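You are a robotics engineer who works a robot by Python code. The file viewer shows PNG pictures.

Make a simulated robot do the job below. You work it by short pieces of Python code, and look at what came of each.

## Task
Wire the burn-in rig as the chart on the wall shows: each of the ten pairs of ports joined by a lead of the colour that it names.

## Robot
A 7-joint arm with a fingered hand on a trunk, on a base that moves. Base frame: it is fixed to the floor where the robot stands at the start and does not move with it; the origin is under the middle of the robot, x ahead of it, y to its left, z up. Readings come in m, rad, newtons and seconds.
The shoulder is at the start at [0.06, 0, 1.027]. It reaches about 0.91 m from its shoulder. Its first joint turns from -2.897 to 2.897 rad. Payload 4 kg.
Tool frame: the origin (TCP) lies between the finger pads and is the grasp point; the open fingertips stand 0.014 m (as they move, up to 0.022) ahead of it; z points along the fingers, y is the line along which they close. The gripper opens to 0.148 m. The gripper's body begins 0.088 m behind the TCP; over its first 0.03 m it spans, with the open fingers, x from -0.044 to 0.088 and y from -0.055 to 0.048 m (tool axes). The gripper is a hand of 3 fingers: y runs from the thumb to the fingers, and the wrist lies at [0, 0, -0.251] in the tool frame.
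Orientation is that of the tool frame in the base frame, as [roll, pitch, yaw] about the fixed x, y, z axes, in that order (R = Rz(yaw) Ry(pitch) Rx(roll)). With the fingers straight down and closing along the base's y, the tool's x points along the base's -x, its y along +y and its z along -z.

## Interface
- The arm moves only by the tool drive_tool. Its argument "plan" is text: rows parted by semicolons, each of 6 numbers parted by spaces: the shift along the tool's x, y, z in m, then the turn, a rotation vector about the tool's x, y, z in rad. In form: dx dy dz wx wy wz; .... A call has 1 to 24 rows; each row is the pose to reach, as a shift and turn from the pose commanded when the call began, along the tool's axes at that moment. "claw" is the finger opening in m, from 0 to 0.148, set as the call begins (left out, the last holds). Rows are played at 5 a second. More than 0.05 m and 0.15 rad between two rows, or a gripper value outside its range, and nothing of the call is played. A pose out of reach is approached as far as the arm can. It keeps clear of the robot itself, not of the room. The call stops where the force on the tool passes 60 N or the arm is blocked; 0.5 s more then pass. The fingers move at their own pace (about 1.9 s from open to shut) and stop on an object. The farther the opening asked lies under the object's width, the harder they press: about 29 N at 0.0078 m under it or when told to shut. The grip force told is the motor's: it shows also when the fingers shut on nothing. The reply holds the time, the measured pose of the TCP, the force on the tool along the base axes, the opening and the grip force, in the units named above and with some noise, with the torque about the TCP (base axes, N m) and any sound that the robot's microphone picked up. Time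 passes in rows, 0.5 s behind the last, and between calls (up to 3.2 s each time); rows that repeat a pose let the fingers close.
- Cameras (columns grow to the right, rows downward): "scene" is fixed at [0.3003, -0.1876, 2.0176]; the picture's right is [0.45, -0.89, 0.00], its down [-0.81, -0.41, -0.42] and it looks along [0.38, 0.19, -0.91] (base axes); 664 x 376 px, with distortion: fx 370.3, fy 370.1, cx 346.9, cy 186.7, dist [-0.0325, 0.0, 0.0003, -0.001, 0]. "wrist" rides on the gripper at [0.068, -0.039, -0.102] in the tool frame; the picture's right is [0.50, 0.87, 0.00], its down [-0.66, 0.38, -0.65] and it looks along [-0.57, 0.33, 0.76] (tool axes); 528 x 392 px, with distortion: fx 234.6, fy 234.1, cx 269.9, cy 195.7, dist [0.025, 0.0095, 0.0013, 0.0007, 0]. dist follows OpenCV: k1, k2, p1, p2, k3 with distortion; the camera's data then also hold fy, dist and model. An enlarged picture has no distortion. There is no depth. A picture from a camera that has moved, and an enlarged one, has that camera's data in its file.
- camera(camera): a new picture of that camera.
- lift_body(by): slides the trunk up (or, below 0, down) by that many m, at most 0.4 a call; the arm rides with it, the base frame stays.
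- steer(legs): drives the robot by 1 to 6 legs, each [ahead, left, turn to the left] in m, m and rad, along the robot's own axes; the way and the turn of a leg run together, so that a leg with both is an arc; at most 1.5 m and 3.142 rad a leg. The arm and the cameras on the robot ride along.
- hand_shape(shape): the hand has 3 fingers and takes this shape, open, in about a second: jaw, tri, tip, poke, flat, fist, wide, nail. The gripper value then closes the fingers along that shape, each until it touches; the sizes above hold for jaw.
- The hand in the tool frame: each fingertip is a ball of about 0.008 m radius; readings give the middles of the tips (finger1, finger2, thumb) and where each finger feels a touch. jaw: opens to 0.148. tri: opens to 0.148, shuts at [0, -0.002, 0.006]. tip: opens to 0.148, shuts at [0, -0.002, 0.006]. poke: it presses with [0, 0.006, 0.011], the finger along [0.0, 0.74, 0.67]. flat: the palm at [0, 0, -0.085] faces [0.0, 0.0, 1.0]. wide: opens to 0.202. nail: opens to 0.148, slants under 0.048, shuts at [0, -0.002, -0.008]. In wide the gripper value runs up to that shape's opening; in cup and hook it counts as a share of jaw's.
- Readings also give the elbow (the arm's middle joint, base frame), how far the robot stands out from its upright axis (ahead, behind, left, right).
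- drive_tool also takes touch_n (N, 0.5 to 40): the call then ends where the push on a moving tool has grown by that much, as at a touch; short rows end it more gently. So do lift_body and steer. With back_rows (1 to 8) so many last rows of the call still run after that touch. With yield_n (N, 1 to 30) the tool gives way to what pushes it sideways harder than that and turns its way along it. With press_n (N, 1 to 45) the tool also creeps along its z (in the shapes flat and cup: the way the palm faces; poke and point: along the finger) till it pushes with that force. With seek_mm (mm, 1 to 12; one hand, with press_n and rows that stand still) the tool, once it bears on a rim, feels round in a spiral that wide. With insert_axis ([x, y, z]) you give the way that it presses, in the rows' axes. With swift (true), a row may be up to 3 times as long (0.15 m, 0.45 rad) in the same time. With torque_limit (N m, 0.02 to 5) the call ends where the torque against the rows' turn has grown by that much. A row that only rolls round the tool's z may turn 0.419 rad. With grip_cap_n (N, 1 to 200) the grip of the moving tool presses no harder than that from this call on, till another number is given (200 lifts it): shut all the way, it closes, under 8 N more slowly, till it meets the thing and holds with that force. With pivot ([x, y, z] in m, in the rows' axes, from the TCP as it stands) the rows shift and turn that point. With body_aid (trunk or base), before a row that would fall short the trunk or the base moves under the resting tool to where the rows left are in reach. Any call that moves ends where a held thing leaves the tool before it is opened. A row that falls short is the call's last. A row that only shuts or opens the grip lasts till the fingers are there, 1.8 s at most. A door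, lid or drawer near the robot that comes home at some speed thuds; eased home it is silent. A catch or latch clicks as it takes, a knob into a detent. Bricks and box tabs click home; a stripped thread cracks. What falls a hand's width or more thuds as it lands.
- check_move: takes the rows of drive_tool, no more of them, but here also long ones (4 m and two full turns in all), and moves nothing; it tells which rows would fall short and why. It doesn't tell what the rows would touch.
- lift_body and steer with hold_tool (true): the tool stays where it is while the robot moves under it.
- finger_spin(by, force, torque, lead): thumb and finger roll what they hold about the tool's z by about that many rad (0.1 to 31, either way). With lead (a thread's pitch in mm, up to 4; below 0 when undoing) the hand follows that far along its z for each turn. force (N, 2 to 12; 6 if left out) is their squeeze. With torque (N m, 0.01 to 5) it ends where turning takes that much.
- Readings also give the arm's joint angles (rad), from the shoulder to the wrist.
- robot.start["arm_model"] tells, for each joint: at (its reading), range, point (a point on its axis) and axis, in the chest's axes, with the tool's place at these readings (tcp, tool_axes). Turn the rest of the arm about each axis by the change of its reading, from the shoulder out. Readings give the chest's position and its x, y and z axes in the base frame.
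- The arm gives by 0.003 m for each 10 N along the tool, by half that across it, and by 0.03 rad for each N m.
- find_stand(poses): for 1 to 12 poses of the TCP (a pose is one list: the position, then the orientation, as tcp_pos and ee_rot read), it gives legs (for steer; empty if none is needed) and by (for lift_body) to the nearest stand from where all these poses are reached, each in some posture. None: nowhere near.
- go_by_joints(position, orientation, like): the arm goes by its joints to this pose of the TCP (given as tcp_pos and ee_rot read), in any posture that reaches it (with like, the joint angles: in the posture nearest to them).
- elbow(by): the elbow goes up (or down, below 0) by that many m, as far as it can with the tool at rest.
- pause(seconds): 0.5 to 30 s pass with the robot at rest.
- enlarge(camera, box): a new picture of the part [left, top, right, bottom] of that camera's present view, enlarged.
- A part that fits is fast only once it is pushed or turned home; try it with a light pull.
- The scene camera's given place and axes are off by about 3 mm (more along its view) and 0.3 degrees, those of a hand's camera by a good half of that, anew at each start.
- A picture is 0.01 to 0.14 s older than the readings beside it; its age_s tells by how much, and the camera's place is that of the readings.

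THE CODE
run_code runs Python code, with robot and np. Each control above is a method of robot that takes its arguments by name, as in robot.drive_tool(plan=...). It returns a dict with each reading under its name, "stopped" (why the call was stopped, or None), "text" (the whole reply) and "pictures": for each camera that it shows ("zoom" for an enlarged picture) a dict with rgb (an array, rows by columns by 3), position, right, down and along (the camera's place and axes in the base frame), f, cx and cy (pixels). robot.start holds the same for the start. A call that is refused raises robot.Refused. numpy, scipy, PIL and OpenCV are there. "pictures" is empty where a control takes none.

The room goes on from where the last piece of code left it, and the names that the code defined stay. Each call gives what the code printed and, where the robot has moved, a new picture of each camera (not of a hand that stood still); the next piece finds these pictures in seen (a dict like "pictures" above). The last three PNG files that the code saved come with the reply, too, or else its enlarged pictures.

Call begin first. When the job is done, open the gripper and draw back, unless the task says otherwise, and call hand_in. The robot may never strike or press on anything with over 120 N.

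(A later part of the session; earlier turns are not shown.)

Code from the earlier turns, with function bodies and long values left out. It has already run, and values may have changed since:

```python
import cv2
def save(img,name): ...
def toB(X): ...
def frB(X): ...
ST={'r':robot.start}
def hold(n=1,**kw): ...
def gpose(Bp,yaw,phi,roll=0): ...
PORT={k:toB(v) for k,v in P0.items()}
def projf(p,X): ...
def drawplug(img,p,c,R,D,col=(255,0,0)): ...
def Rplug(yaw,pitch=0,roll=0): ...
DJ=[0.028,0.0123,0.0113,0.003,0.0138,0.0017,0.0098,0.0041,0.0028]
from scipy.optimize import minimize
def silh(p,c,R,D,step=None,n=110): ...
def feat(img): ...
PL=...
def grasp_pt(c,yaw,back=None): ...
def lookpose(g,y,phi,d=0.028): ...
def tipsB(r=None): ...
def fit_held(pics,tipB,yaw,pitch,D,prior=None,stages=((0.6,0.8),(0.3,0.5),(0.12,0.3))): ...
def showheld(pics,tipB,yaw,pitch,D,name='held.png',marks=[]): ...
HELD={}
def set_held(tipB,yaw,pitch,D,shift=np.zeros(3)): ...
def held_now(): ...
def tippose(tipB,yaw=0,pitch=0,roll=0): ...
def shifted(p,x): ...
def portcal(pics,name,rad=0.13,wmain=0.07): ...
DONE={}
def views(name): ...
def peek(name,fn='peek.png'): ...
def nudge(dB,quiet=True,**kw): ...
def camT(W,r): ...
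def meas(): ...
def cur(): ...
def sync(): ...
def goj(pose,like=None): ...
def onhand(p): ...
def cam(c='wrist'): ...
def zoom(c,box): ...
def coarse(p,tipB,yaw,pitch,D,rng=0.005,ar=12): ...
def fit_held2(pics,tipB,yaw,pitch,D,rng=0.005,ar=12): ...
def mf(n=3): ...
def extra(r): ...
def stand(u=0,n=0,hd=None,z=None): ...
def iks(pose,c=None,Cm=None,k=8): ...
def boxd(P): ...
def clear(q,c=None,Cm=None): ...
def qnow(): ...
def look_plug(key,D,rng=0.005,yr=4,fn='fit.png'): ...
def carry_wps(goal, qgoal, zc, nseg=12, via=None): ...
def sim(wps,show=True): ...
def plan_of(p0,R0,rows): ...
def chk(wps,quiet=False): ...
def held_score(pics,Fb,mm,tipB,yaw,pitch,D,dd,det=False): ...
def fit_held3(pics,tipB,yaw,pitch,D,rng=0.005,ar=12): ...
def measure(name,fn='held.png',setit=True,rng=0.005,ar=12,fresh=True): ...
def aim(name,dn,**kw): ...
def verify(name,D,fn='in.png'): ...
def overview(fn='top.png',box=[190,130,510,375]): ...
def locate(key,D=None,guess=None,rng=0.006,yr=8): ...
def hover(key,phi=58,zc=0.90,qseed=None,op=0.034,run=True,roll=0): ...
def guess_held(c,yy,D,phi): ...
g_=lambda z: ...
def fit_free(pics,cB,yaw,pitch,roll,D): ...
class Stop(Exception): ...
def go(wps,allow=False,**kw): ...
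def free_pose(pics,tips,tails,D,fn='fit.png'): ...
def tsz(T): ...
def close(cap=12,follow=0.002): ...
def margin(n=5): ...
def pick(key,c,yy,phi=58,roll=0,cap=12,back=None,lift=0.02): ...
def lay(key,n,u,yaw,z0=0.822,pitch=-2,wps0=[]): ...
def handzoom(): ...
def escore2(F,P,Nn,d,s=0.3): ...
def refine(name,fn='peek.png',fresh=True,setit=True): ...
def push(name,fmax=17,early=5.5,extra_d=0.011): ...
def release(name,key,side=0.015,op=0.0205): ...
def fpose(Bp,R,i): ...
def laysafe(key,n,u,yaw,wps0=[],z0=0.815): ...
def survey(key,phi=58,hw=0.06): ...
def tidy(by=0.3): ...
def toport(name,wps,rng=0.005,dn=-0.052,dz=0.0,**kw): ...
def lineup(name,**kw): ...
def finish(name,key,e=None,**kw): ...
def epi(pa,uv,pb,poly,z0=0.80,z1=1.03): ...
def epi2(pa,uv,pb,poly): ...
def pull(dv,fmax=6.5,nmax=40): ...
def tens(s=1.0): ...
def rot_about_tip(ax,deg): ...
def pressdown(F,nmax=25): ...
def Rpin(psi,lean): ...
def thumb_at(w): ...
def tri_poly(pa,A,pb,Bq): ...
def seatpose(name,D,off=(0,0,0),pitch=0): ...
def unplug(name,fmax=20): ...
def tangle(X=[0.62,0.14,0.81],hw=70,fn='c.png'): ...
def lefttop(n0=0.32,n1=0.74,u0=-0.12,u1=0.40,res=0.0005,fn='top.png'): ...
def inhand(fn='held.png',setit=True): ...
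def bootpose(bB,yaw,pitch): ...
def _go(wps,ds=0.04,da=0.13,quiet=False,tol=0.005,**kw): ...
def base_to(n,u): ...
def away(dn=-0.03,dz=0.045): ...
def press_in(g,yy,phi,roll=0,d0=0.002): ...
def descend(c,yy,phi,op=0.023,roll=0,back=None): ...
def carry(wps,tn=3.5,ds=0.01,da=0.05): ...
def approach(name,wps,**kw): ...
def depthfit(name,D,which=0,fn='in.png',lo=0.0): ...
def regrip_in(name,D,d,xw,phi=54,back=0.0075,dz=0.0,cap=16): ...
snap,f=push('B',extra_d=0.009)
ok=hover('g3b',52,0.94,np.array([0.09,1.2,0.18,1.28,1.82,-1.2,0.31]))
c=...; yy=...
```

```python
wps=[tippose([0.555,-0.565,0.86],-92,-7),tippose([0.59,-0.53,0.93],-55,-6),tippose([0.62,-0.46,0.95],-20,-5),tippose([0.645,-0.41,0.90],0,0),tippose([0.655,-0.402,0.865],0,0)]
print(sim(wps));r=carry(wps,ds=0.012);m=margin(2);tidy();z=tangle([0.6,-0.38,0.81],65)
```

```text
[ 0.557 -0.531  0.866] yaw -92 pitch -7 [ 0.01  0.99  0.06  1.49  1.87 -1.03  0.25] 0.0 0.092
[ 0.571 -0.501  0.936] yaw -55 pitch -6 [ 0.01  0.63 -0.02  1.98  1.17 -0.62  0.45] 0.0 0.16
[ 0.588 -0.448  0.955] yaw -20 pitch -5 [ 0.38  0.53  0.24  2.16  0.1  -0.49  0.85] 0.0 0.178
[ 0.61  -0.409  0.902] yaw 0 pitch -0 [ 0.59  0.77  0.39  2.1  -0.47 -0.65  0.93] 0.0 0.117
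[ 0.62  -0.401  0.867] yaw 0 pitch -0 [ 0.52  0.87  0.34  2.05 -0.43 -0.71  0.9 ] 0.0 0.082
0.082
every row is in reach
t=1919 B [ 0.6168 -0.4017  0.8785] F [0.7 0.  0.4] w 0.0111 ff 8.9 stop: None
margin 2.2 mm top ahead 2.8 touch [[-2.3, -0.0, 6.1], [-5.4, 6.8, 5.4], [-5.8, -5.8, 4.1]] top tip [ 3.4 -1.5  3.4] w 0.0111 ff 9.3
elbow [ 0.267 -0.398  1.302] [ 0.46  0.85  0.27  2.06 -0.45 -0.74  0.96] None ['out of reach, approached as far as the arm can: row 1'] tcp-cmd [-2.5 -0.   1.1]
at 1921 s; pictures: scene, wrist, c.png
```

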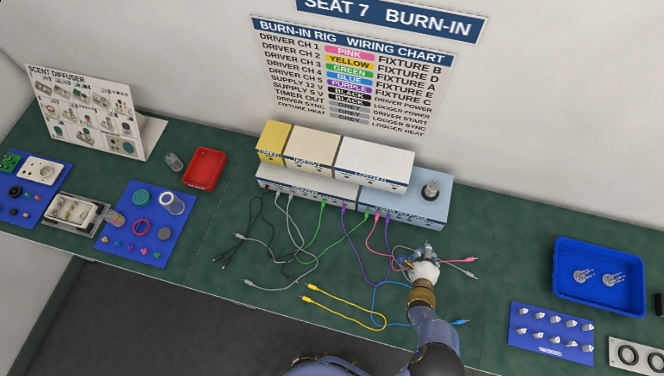

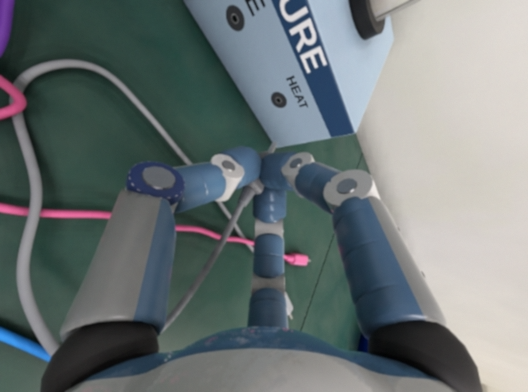

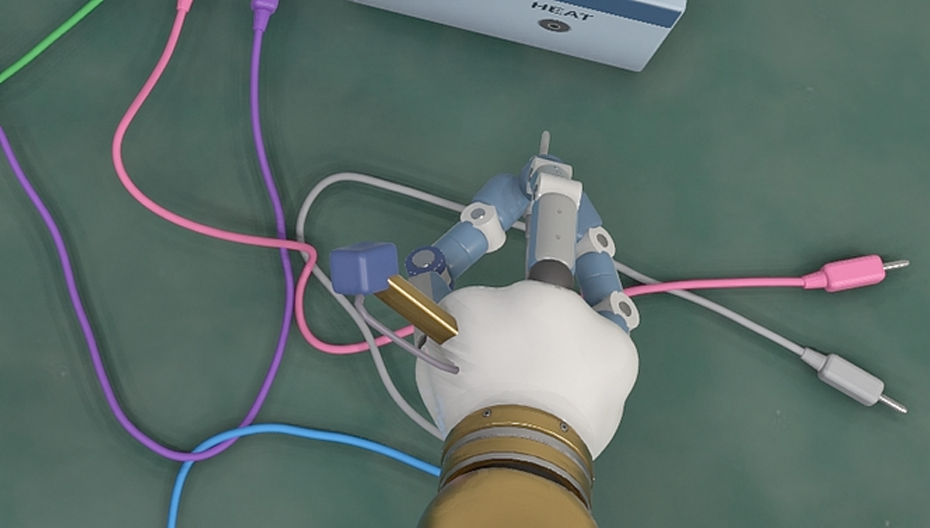

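```python
e=approach('FHEAT',[])
```

```text
least clearance 0.052
every row is in reach
t=1922 B [ 0.6282 -0.401   0.8483] F [ 0.3  1.  -0.2] w 0.0111 ff 8.6 stop: None
margin 2.0 mm top ahead 3.2 touch [[-2.2, -0.3, 6.1], [-5.7, 6.5, 5.0], [-5.4, -5.9, 3.7]] top tip [ 3.4 -1.5  3.4] w 0.0111 ff 8.8
[ 0.44  0.94  0.26  1.99 -0.43 -0.76  0.93]
wrist shift [ 0.27 -1.46  1.41] ['FHEAT'] scene shift [-0.01 -0.37  0.37] ['D', 'E', 'FHEAT']
tip-port mm [-53.25  -0.11   0.4 ] yaw -2.6 pitch -9.4 [0.65 0.33 0.68 0.26] moved in hand [-1.52  1.35 -1.  ]
held: tip(t,s,z) [ 5.162  -0.94   36.3901] ax [0.3494 0.0367 0.9363] phi 69.5
wrist shift [ 0.   -0.51  0.18] ['FHEAT', 'E'] scene shift [-0.05 -0.49  0.44] ['D', 'E', 'FHEAT']
refine: along ray 0.6, change [ 0.25 -0.14 -0.46] tip-port [-5.02  0.82 -1.69] yaw 0.6 pitch 0.2 [0.56 0.51 0.03 0.64 0.36 0.19]
held: tip(t,s,z) [ 4.8139 -0.795  36.7781] ax [0.3528 0.027  0.9353] phi 69.3
wrist shift [ 0.31 -0.98  0.39] ['FHEAT', 'E'] scene shift [-0.04 -0.49  0.44] ['D', 'E', 'FHEAT']
refine: along ray -0.0, change [0.04 0.1  0.06] tip-port [-4.67 -0.04 -0.41] yaw 0.9 pitch 0.5 [0.56 0.51 0.03 0.59 0.36 0.19]
held: tip(t,s,z) [ 4.8854 -0.8979 36.801 ] ax [0.3575 0.0217 0.9337] phi 69.1
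[-0.0047 -0.     -0.0004]
at 1928 s; pictures: scene, wrist, held.png, peek.png
```

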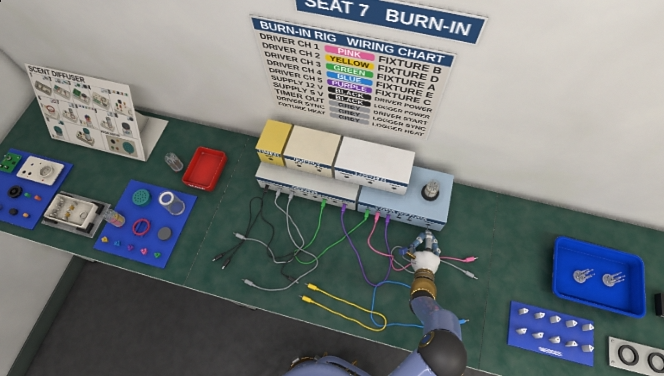

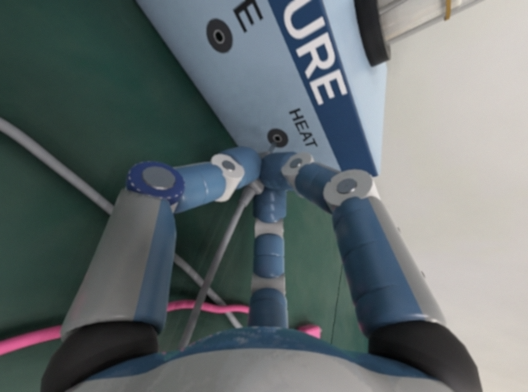

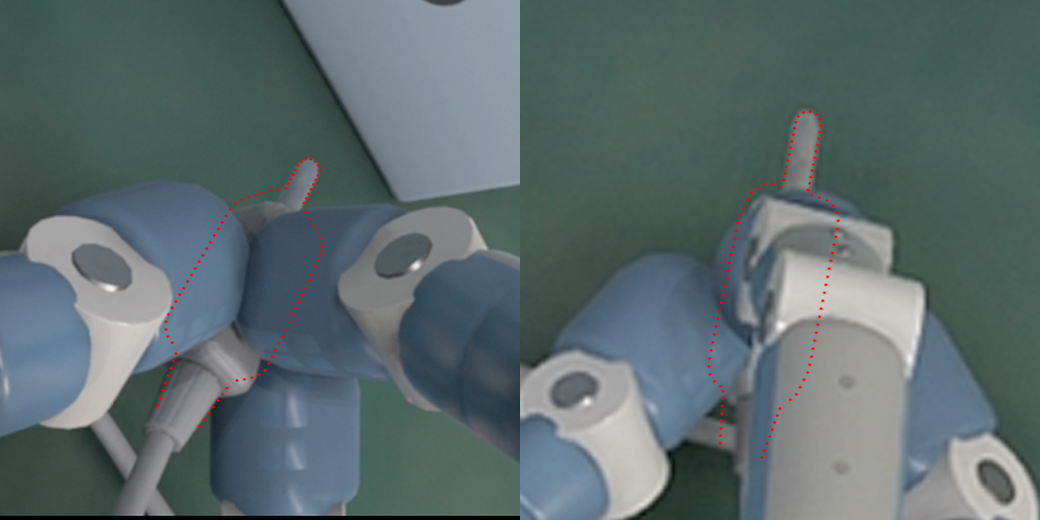

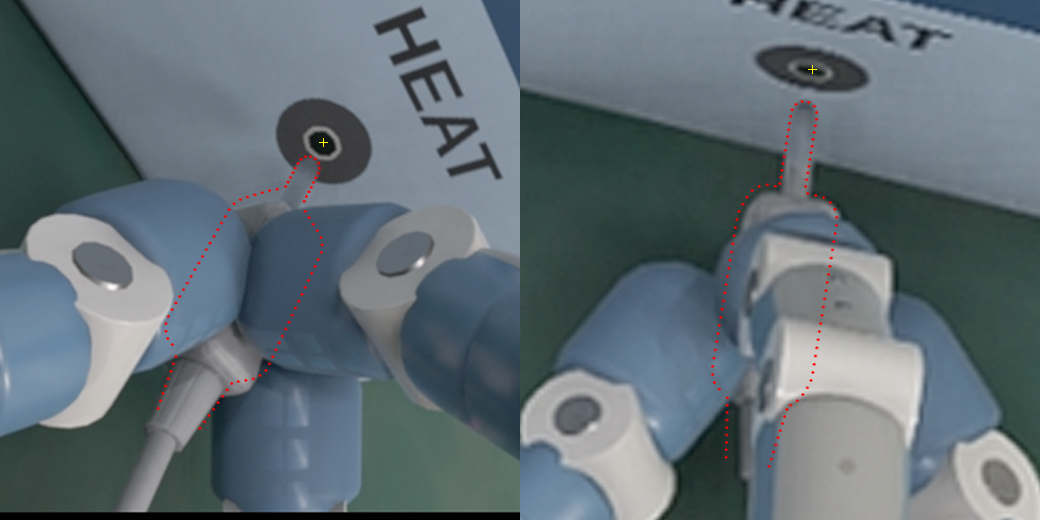

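```python
zp,zq,xw=ST['v'][:3];tb,y,pi=held_now();tb=tb+toB(xw)
ims=[]
for dp in (3,6,9):
    R=Rplug(y,pi+dp);ims.append(drawplug(g_(zp),zp,frB(tb)-R[:,0]*0.0278,R,DJ)[80:330,150:400])
save(cv2.resize(np.hstack(ims),None,fx=1.6,fy=1.6),'a.png')
```

```text
at 1928 s; pictures: a.png
```

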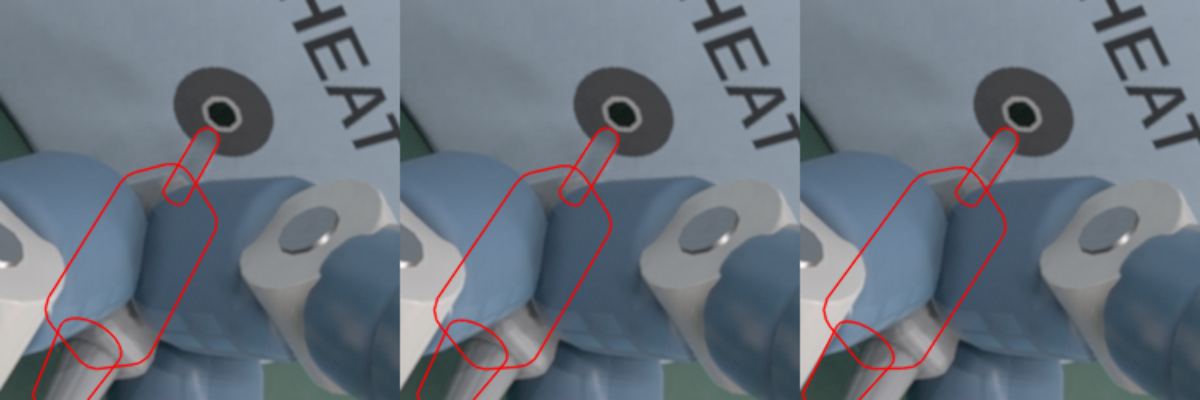

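```python
def fit_full(pics,tb,y,pi,D,dps=(-6,0,4,8,12),show=True):
    off=D[0]/2+D[4];mm=[p['f']/((frB(tb)-p['position'])@p['along'])*0.001 for p in pics]
    Fb=[cv2.GaussianBlur(feat(p['rgb']),(0,0),max(0.2*m,0.7)) for p,m in zip(pics,mm)]
    def sc(t,y,pi):
        R=Rplug(y,pi);c=frB(t)-R[:,0]*off;s=[]
        for i in range(len(pics)):
            P,Nn,ID=silh(pics[i],c,R,D);ax=projf(pics[i],frB(t))-projf(pics[i],c);ax/=np.linalg.norm(ax);front=(ID==0)&(Nn@ax>0.35)
            for m,w in((ID==1,1.0),(ID==2,0.7 if i==0 else 0.4),(front,0.7)):
                s.append(w*escore2(Fb[i],P[m],Nn[m],max(0.4*mm[i],1.0)) if m.any() else 0)
        return s
    out=[]
    for dp in dps:
        piv=tb-toB(Rplug(y,pi)[:,0])*0.002
        ys=np.arange(-9,9.1,1.0);S=[sum(sc(piv+toB(Rplug(y+dy,pi+dp)[:,0])*0.002,y+dy,pi+dp)) for dy in ys];y1=y+ys[int(np.argmax(S))]
        x0=np.r_[(piv+toB(Rplug(y1,pi+dp)[:,0])*0.002)*1e3,y1/1.5,(pi+dp)/1.5]
        o=minimize(lambda x:-sum(sc(x[:3]/1e3,x[3]*1.5,x[4]*1.5)),x0,method='Nelder-Mead',options=dict(initial_simplex=np.vstack([x0,x0+np.eye(5)*0.6]),xatol=0.04,fatol=1e-3,maxfev=350))
        t,y2,p2=o.x[:3]/1e3,o.x[3]*1.5,o.x[4]*1.5;out.append((-o.fun,t,y2,p2))
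        if show: print('start %+d: %.2f'%(dp,-o.fun),np.round((t-tb)*1e3,1),'yaw %.1f pitch %.1f'%(y2,p2),np.round(sc(t,y2,p2),2))
    return max(out,key=lambda a:a[0])
s_,t,y2,p2=fit_full([zp,zq],tb,y,pi,DJ);showheld([zp,zq],t,y2,p2,DJ,'peek.png',[PORT['FHEAT']])
```

```text
start -6: 2.39 [-1.9  1.4  1.1] yaw 7.8 pitch -4.8 [0.53 0.37 0.21 0.52 0.1  0.67]
start +0: 2.75 [-0.3 -0.5 -0.8] yaw 2.6 pitch 2.9 [0.43 0.63 0.19 0.56 0.27 0.68]
start +4: 2.81 [-0.2  0.   0.2] yaw 4.0 pitch 5.0 [0.52 0.61 0.12 0.62 0.25 0.69]
start +8: 2.82 [0.1 0.3 0.2] yaw 6.9 pitch 8.5 [0.51 0.6  0.22 0.62 0.2  0.67]
start +12: 2.60 [ 0.5 -0.3  0.1] yaw 2.4 pitch 12.7 [0.53 0.5  0.08 0.61 0.24 0.65]
at 1928 s; pictures: peek.png
```

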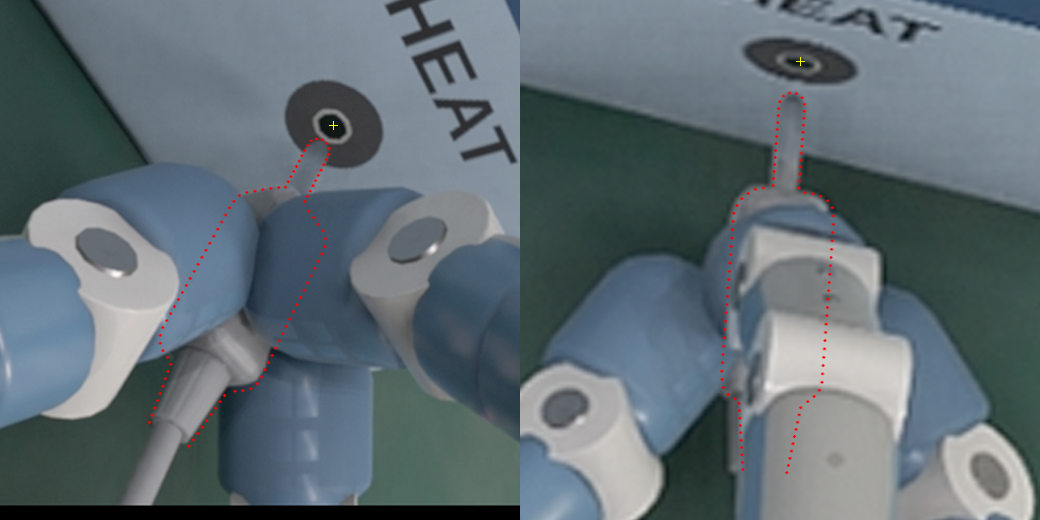

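```python
set_held(tb+[0,0.0001,0.0002],4.5,6.0,DJ,xw)
def lineup2(name,start=True):
    if start: r=go(aim(name,-0.012),ds=0.01,da=0.04,quiet=True);r=go(aim(name,-0.005),ds=0.003,quiet=True)
    for i in range(5):
        zp,zq,xw=views(name);tb,y,pi=held_now();tb=tb+toB(xw);D=HELD['D']
        if i==0:
            s_,t,y2,p2=fit_full([zp,zq],tb,y,pi,D,(-4,0,4));set_held(t,y2,p2,D,xw);tb,y,pi=t,y2,p2
        e=tb-PORT[name];print('tip-port',np.round(e*1e3,2),'yaw %.1f pitch %.1f'%(y,pi));showheld([zp,zq],tb,y,pi,D,'peek.png',[PORT[name]])
        if np.hypot(e[1],e[2])<0.0005 or i==4: break
        nudge([-0.002,0,0]);nudge([0.002+min(0,-0.0035-e[0]),-0.7*e[1],-0.7*e[2]])
    return e
e=lineup2('FHEAT')
```

```text
held: tip(t,s,z) [ 5.0741 -0.9978 36.7345] ax [ 0.4453 -0.0416  0.8944] phi 63.5
wrist shift [ 0.2  -0.74  0.15] ['FHEAT', 'E'] scene shift [-0.06 -0.51  0.47] ['D', 'E', 'FHEAT']
start -4: 2.40 [ 0.1  0.1 -0.5] yaw 1.4 pitch -3.5 [0.52 0.34 0.23 0.61 0.15 0.55]
start +0: 2.70 [-0.6  0.3  0.1] yaw 0.6 pitch 0.1 [0.49 0.57 0.24 0.61 0.22 0.56]
start +4: 2.70 [-0.6  0.2  0. ] yaw 0.5 pitch -0.2 [0.5  0.57 0.24 0.61 0.22 0.56]
held: tip(t,s,z) [ 4.8237 -1.1916 36.2074] ax [ 0.4414 -0.0495  0.8959] phi 63.8
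tip-port [-5.68  0.46 -0.23] yaw 0.5 pitch -0.2
wrist shift [ 0.48 -0.5   0.59] ['FHEAT', 'E'] scene shift [-0.06 -0.51  0.47] ['D', 'E', 'FHEAT']
tip-port [-5.4   0.38  0.37] yaw 0.5 pitch -0.2
wrist shift [ 0.32 -0.47  0.18] ['FHEAT', 'E'] scene shift [-0.12 -0.35  0.37] ['D', 'E', 'FHEAT']
tip-port [-5.56  0.14 -0.3 ] yaw 0.5 pitch -0.2
at 1934 s; pictures: scene, wrist, peek.png
```

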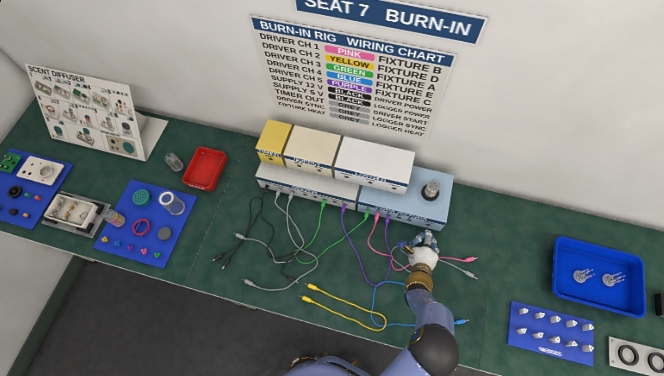

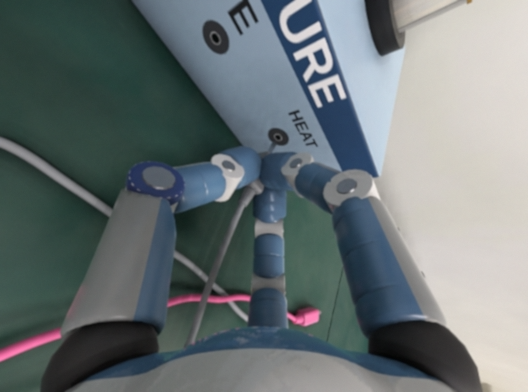

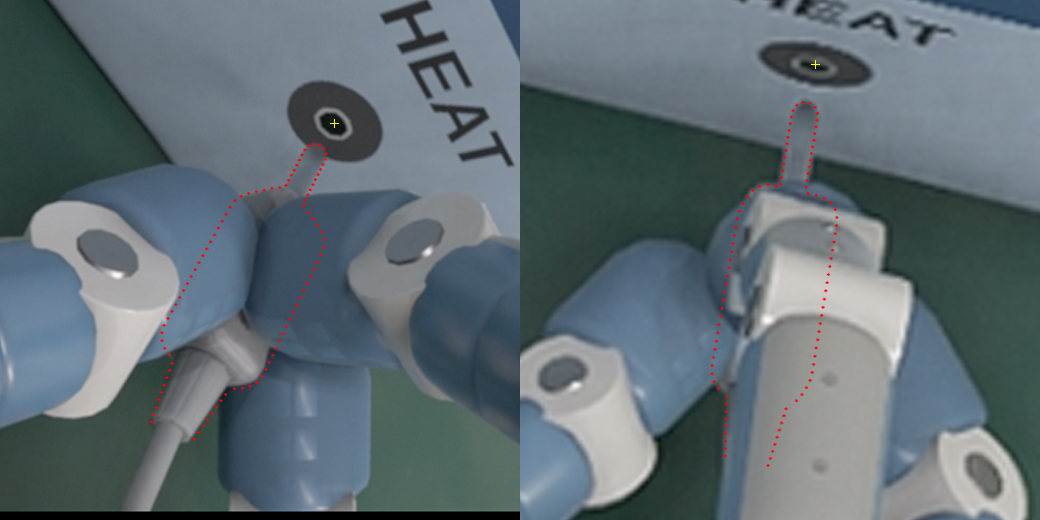

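```python
hold(1,grip_cap_n=15);ok=finish('FHEAT','g3b',e,fmax=13.5);print(DONE)
```

```text
>> ['heard: snap']
0.5:0.2/-0.2/-0.1(10) 2.0:0.5/0.5/0.4(10) 3.5:1.9/0.2/0.3(11) 5.0:2.7/0.2/0.3(15) 6.5:4.4/0.4/0.8(15) 8.0:3.0/0.7/0.1(15) 9.5:4.3/0.4/0.4(15) 11.0:6.0/0.2/0.7(15) 12.5:7.0/0.1/0.8(15) 14.0:9.0/0.5/1.2(15) 15.5:11.5/0.7/1.5(15) 17.0:9.5/1.1/0.8(15)
SNAP ff 15.0 [[-3.4, -0.0, 5.6], [-5.1, 6.5, 3.8], [-6.3, -5.9, 3.1]]
seat force [-9.7  0.9  0.4]
open [-0.2  0.4  0.2] 0.021 None
{'DPOWER': 'k2a', 'CH3': 'gr1', 'A': 'gr2', 'START': 'g1b', 'DSYNC': 'g2a', 'C': 'pu1', 'CH5': 'pu2', 'B': 'pk1', 'FHEAT': 'g3b'}
at 1960 s; pictures: scene, wrist, in.png
```

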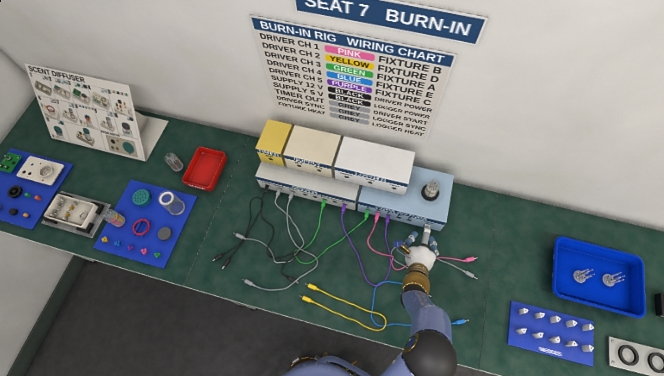

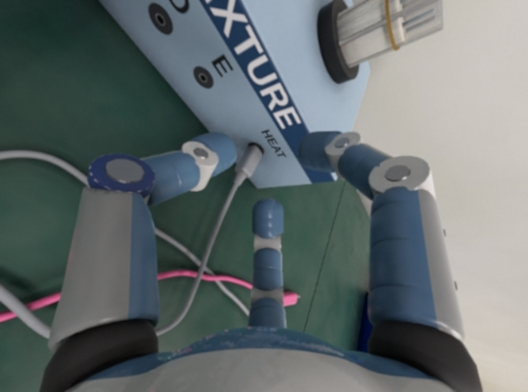

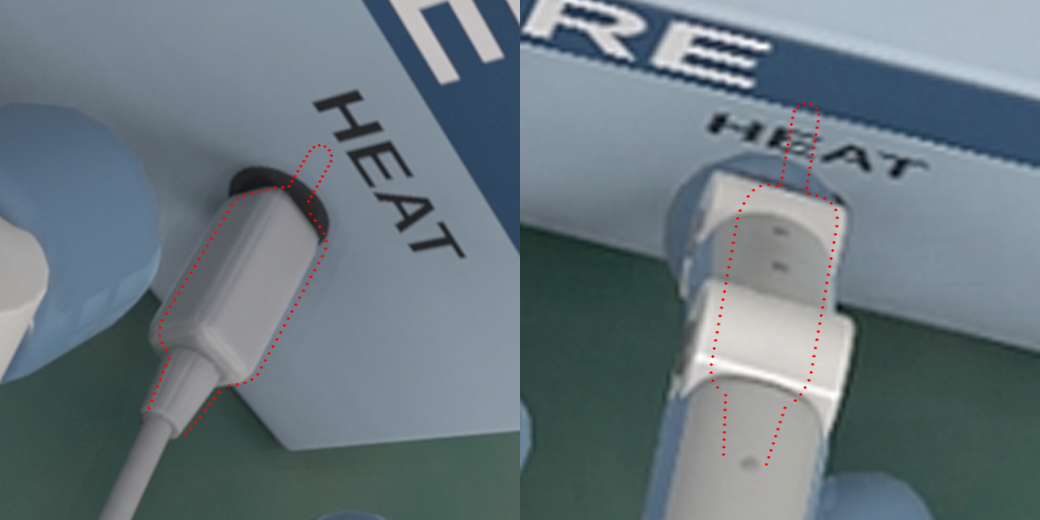

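```python
away()
wps=[gpose([0.56,-0.2,0.99],10,45),gpose([0.54,0.05,1.0],20,45)];assert chk(wps);r=go(wps,ds=0.03,da=0.1);overview();z=tangle([0.58,-0.40,0.803],55,'c.png')
```

```text
every row is in reach
t=1967 B [0.5392 0.0505 1.0116] F [-0.6  0.1  0.4] w 0.0402 ff 0.1 stop: None
at 1967 s; pictures: scene, wrist, top.png, c.png
```

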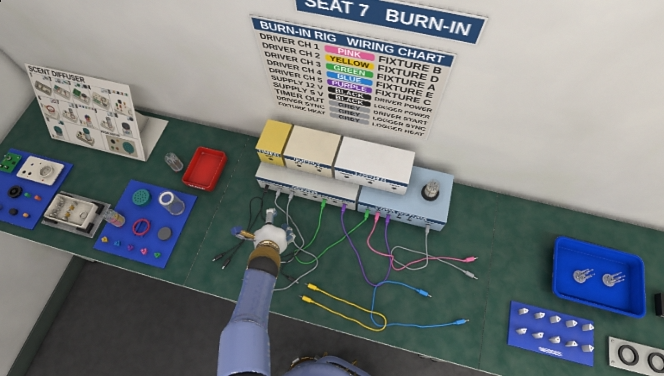

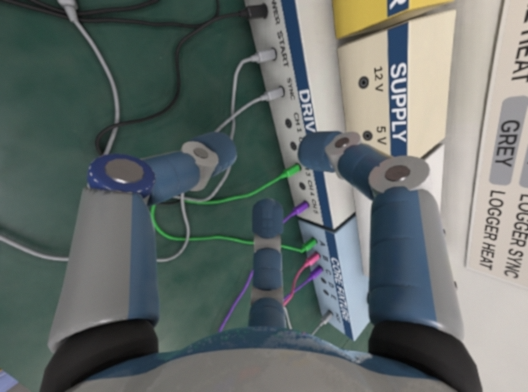

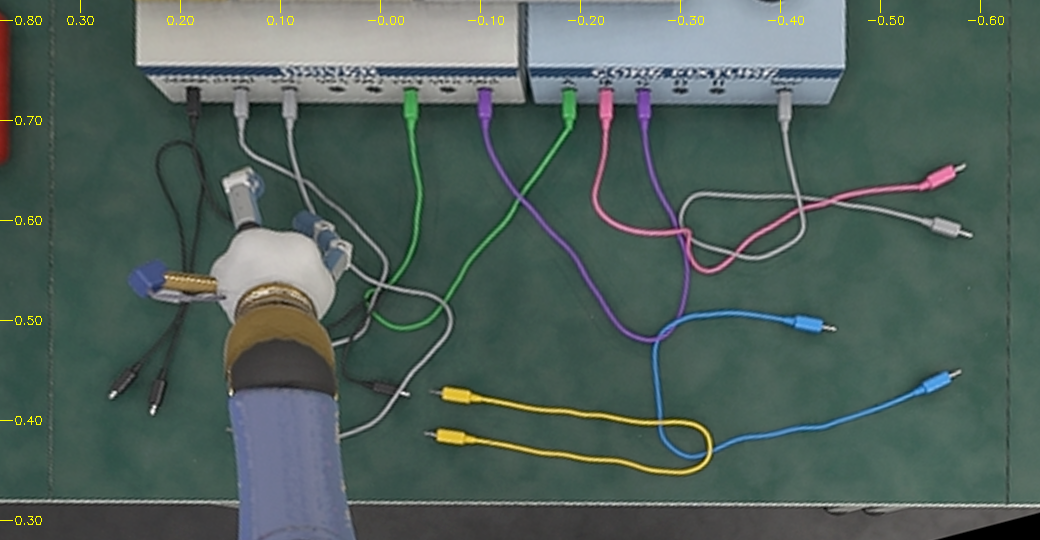

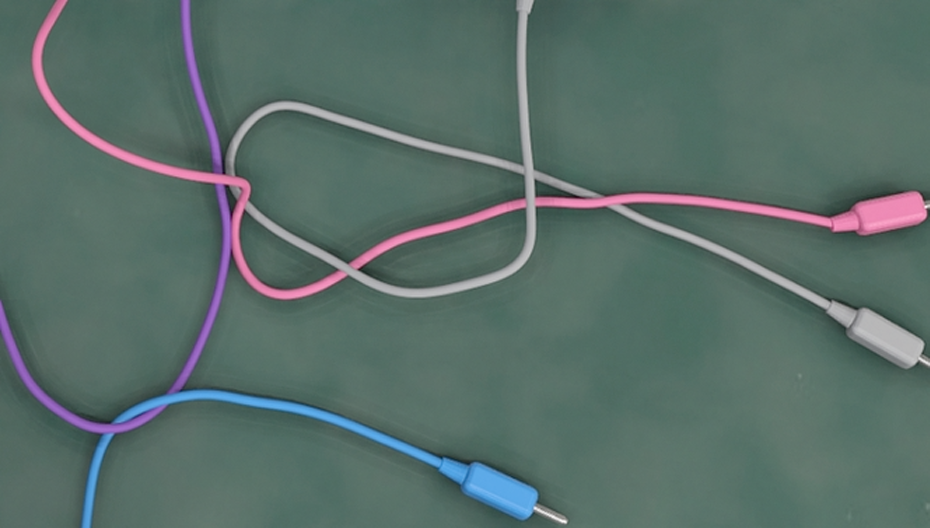

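```python
z,c,yy,sc=locate('pk2')
wps=[gpose([0.56,-0.25,1.0],0,50),gpose([0.58,-0.47,0.97],-45,50)];assert chk(wps);r=go(wps,ds=0.04,da=0.1);tidy()
ok=hover('pk2',55,0.94)
if ok: tidy();c,yy,sc=look_plug('pk2',DJ)
```

```text
scene pk2 [ 0.6422 -0.56    0.8062] -63.7 0.92
every row is in reach
t=1970 B [ 0.5789 -0.4719  0.9812] F [-0.6  0.9  0.3] w 0.0402 ff 0.0 stop: None
elbow [ 0.242 -0.256  1.384] [-0.13  0.5  -0.2   2.03  1.14 -0.37  0.36] None ['out of reach, approached as far as the arm can: row 1'] tcp-cmd [-1.4 -1.5 -0.2]
q goal [ 0.05  0.98 -0.01  1.52  1.42 -0.67  0.25] 2.033669426123327e-06 {'wrist': 0.103, 'fore': 0.103, 'palm': 0.032, 'cam': 0.023}
every row is in reach
least clearance 0.033
t=1975 B [ 0.6484 -0.5449  0.8426] F [-0.2  0.   0.4] w 0.0358 ff 0.1 stop: None
[-0.12  1.09 -0.22  1.46  1.53 -0.56  0.32]
elbow [ 0.357 -0.272  1.228] [-0.12  1.09 -0.22  1.46  1.53 -0.55  0.32] None ['out of reach, approached as far as the arm can: row 1'] tcp-cmd [-2.  -0.8  1.9]
plug pk2 [ 0.6444 -0.5561  0.8062] -64.2 score 0.83 vs map [2.2 3.9] -0.4
at 1976 s; pictures: scene, wrist, fit.png
```

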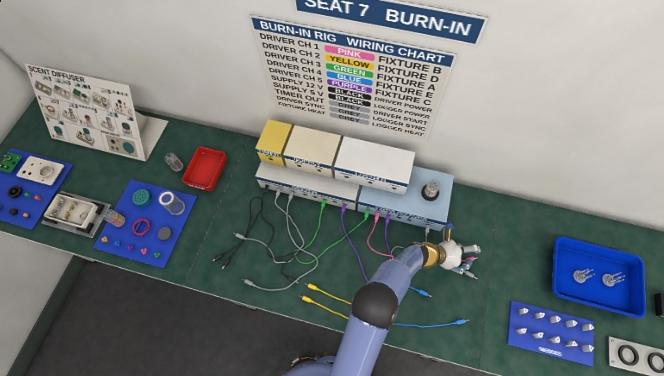

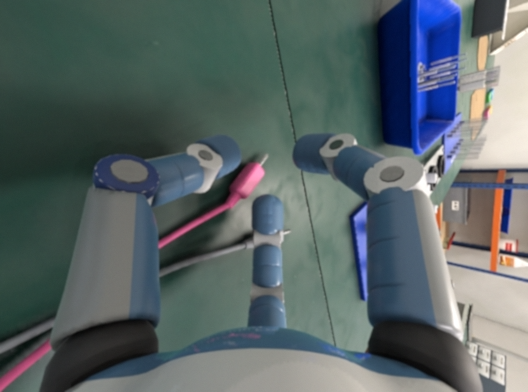

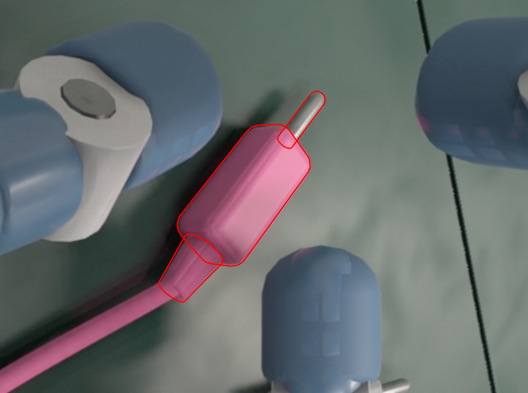

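```python
m=pick('pk2',c,yy,49,lift=0.012,cap=13);res=inhand()
```

```text
down at pinch z 0.8065 F [ 2.  -0.2  4.8] w 0.0199 touch [None, [-22.4, 37.3, -10.7], [-14.5, -14.1, 15.1]] tips z [0.8285 0.8097 0.8087]
closed: w 0.0099 ff 12.9 F [ 0.5 -0.4  4.3] tips [[4.3, -0.6, 4.1], [-5.0, 11.2, 5.1], [-6.2, -10.8, 4.7]] touch [[3.3, 0.7, 12.8], [-5.7, 6.4, 5.6], [-6.0, -5.6, 5.3]]
margin 2.5 mm top ahead 5.4 touch [[-1.7, -0.2, 9.1], [-6.0, 5.7, 5.6], [-6.7, -5.4, 5.1]] top tip [ 2.8 -0.4  3.2] w 0.0092 ff 8.9
(array([ 0.6585, -0.5869,  0.8072]), np.float64(-62.92067719735934), np.float64(-6.714250799486553), array([0.38, 0.46, 0.61, 0.46], dtype=float32))
held: tip(t,s,z) [10.4918  0.6869 42.1217] ax [ 0.5632 -0.0215  0.8261] phi 55.7
tips above plug axis [15.5  6.4  7.2] behind the pin tip [-36.1 -39.2 -40.1]
at 1993 s; pictures: scene, wrist, held.png
```

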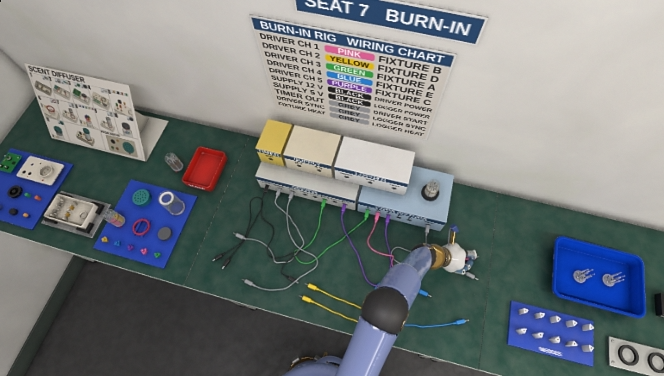

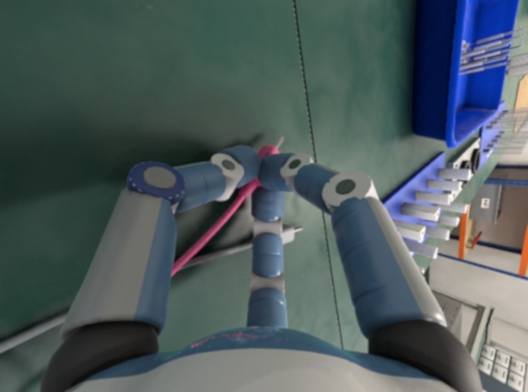

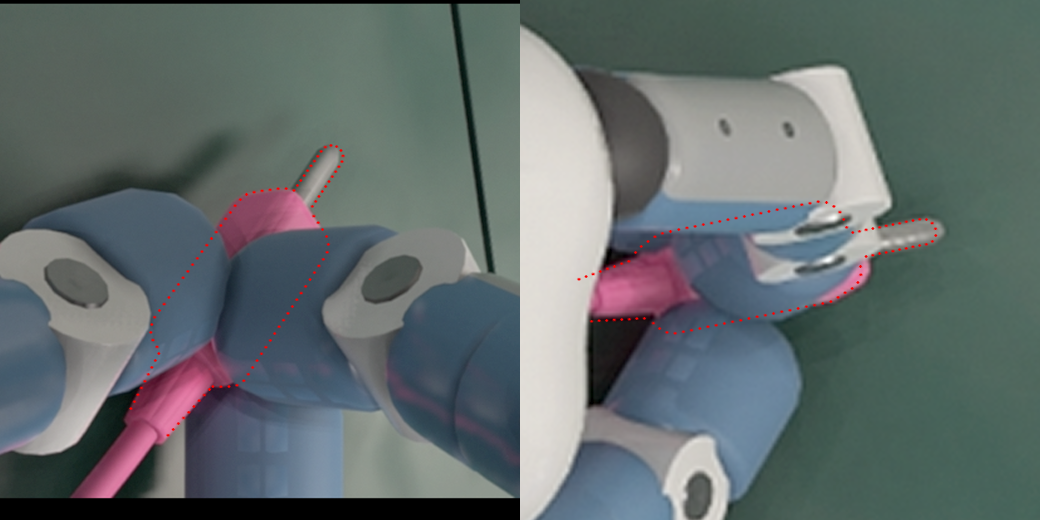

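```python
wps=[tippose([0.655,-0.587,0.832],-63,-5),tippose([0.585,-0.60,0.835],-75,-4),tippose([0.522,-0.61,0.828],-85,-3)]
print(sim(wps));assert chk(wps)
laysafe('pk2',0.52,-0.585,-85,wps)
n,u,y=PL['pk2'];r=go(lookpose(grasp_pt([n,u,0.8095],y),y,56),claw=0.034,ds=0.01);hold(3);c,yy,sc=look_plug('pk2',DJ,rng=0.008,yr=12);z=tangle([0.56,-0.45,0.803],55,'c.png')
```

```text
[ 0.638 -0.551  0.84 ] yaw -63 pitch -5 [-0.05  1.04 -0.16  1.48  1.61 -0.53  0.18] 0.0 0.049
[ 0.576 -0.561  0.842] yaw -75 pitch -4 [-0.05  0.99 -0.16  1.6   1.67 -0.66  0.29] 0.0 0.07
[ 0.52  -0.57   0.835] yaw -85 pitch -3 [-0.04  0.98 -0.15  1.69  1.72 -0.75  0.41] 0.0 0.061
0.049
every row is in reach
t=1996 B [ 0.5192 -0.5729  0.833 ] F [ 0.1  1.1 -1. ] w 0.0092 ff 8.8 stop: None
laid at 0.802 [ 0.   0.1 -0.1]
t=2010 B [ 0.532  -0.5732  0.841 ] F [0.7 0.6 1.4] w 0.0342 ff 0.0 stop: None
plug pk2 [ 0.5211 -0.5823  0.8062] -89.6 score 0.85 vs map [1.1 2.7] -4.6
at 2011 s; pictures: scene, wrist, fit.png, c.png
```

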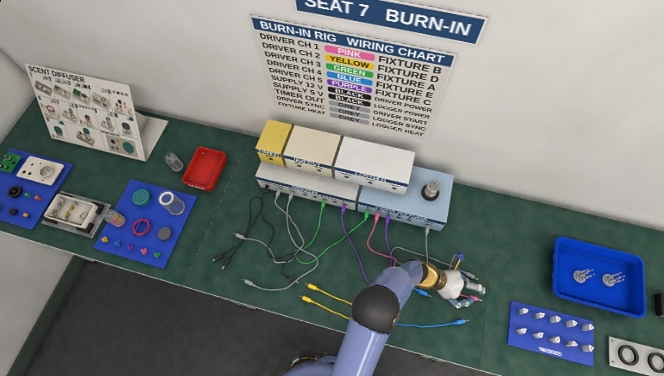

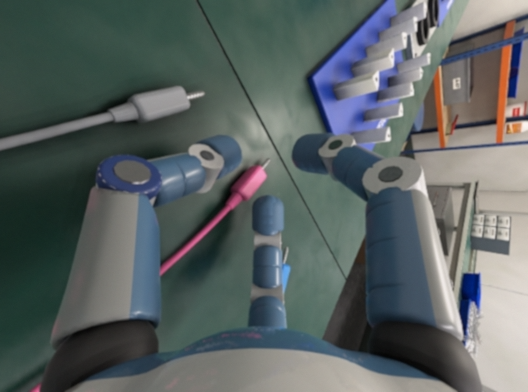

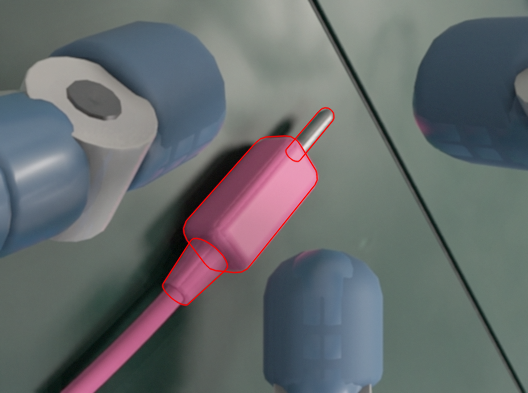

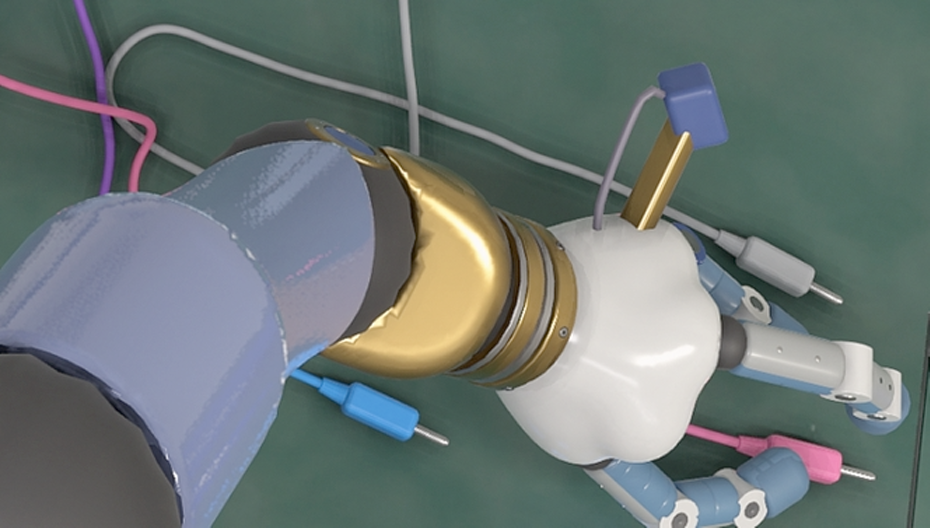

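```python
m=pick('pk2',c,yy,56,lift=0.012,cap=13,back=0.005);res=inhand()
```

```text
down at pinch z 0.8055 F [ 0.9 -0.3  6.8] w 0.018 touch [None, [-15.4, 17.8, 11.0], [-13.2, -12.9, 14.6]] tips z [0.8309 0.8098 0.8087]
closed: w 0.008 ff 13.0 F [ 1.4 -0.5  5.2] tips [[4.8, -1.4, 4.4], [-5.8, 12.4, 5.8], [-5.6, -9.3, 5.4]] touch [[2.4, -0.7, 12.4], [-4.6, 7.5, 5.8], [-5.0, -5.3, 5.2]]
margin 2.7 mm top ahead 4.2 touch [[-1.4, -0.3, 7.8], [-5.4, 6.5, 5.8], [-5.8, -4.5, 4.7]] top tip [3.7 0.1 4. ] w 0.0092 ff 9.3
(array([ 0.5214, -0.6118,  0.8098]), np.float64(-86.35776469188048), np.float64(-4.277070461481431), array([0.64, 0.52, 0.53, 0.57], dtype=float32))
held: tip(t,s,z) [ 5.9292 -0.0272 37.77  ] ax [ 0.4949 -0.0565  0.8671] phi 60.3
tips above plug axis [14.3  5.2  6. ] behind the pin tip [-30.4 -33.8 -33.3]
at 2029 s; pictures: scene, wrist, held.png
```

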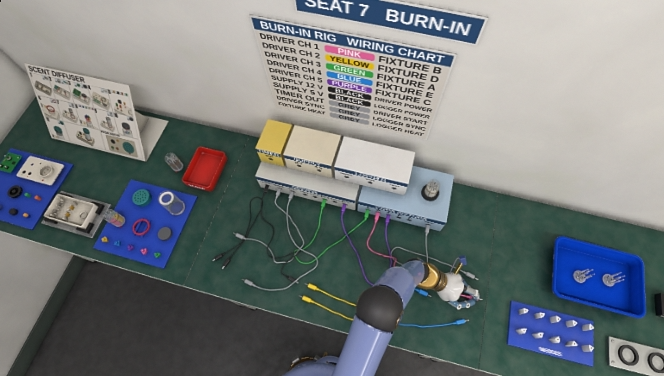

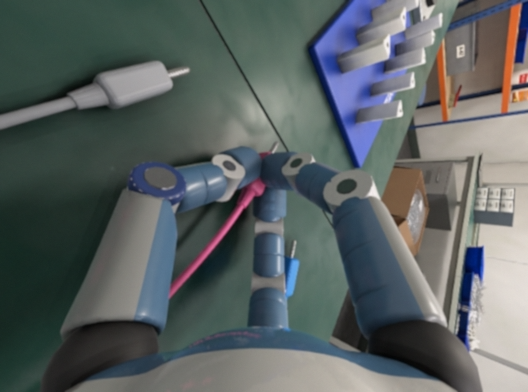

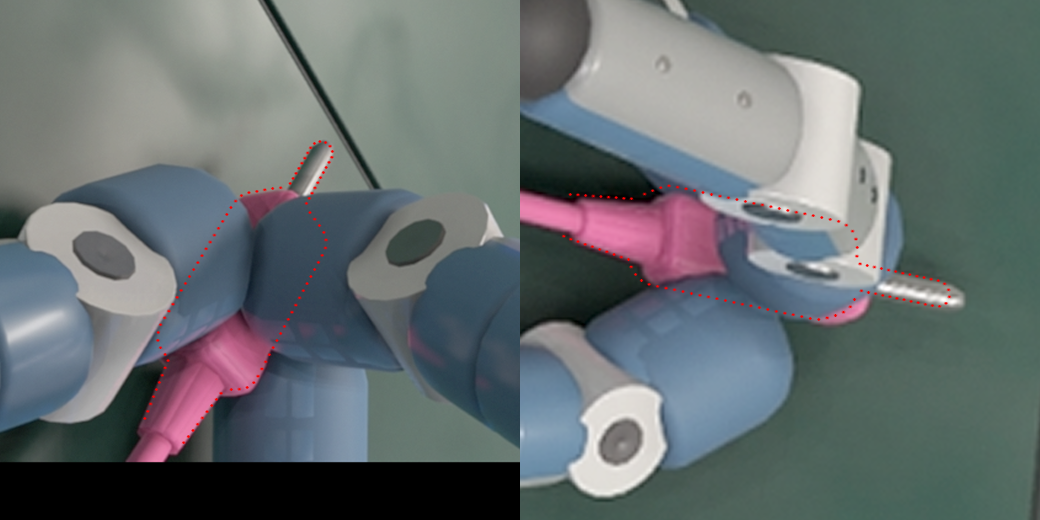

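```python
wps=[tippose([0.51,-0.60,0.86],-85,-5),tippose([0.47,-0.53,0.91],-75,-8),tippose([0.50,-0.38,0.96],-45,-10),tippose([0.53,-0.22,0.98],-10,-10)]
print(sim(wps));r=carry(wps,ds=0.012);m=margin(2);z=tangle([0.58,-0.36,0.81],65)
```

```text
[ 0.509 -0.566  0.866] yaw -85 pitch -5 [-0.08  0.91 -0.18  1.73  1.76 -0.8   0.4 ] 0.0 0.088
[ 0.463 -0.497  0.918] yaw -75 pitch -8 [-0.18  0.61 -0.18  2.12  1.59 -0.74  0.5 ] 0.0 0.145
[ 0.478 -0.355  0.969] yaw -45 pitch -10 [-0.36  0.3  -0.08  2.4   1.34 -0.66  0.47] 0.0 0.199
[ 0.497 -0.212  0.989] yaw -10 pitch -10 [-0.43  0.17  0.04  2.5   0.86 -0.51  0.57] 0.0 0.219
0.088
every row is in reach
t=2048 B [ 0.4962 -0.2128  1.0003] F [-0.1  0.4 -0.2] w 0.0092 ff 9.0 stop: None
margin 3.0 mm top ahead 3.8 touch [[-1.0, -0.5, 6.9], [-5.6, 6.7, 4.6], [-5.4, -5.7, 5.6]] top tip [ 2.4 -0.2  3.6] w 0.0092 ff 9.4
at 2049 s; pictures: scene, wrist, c.png
```

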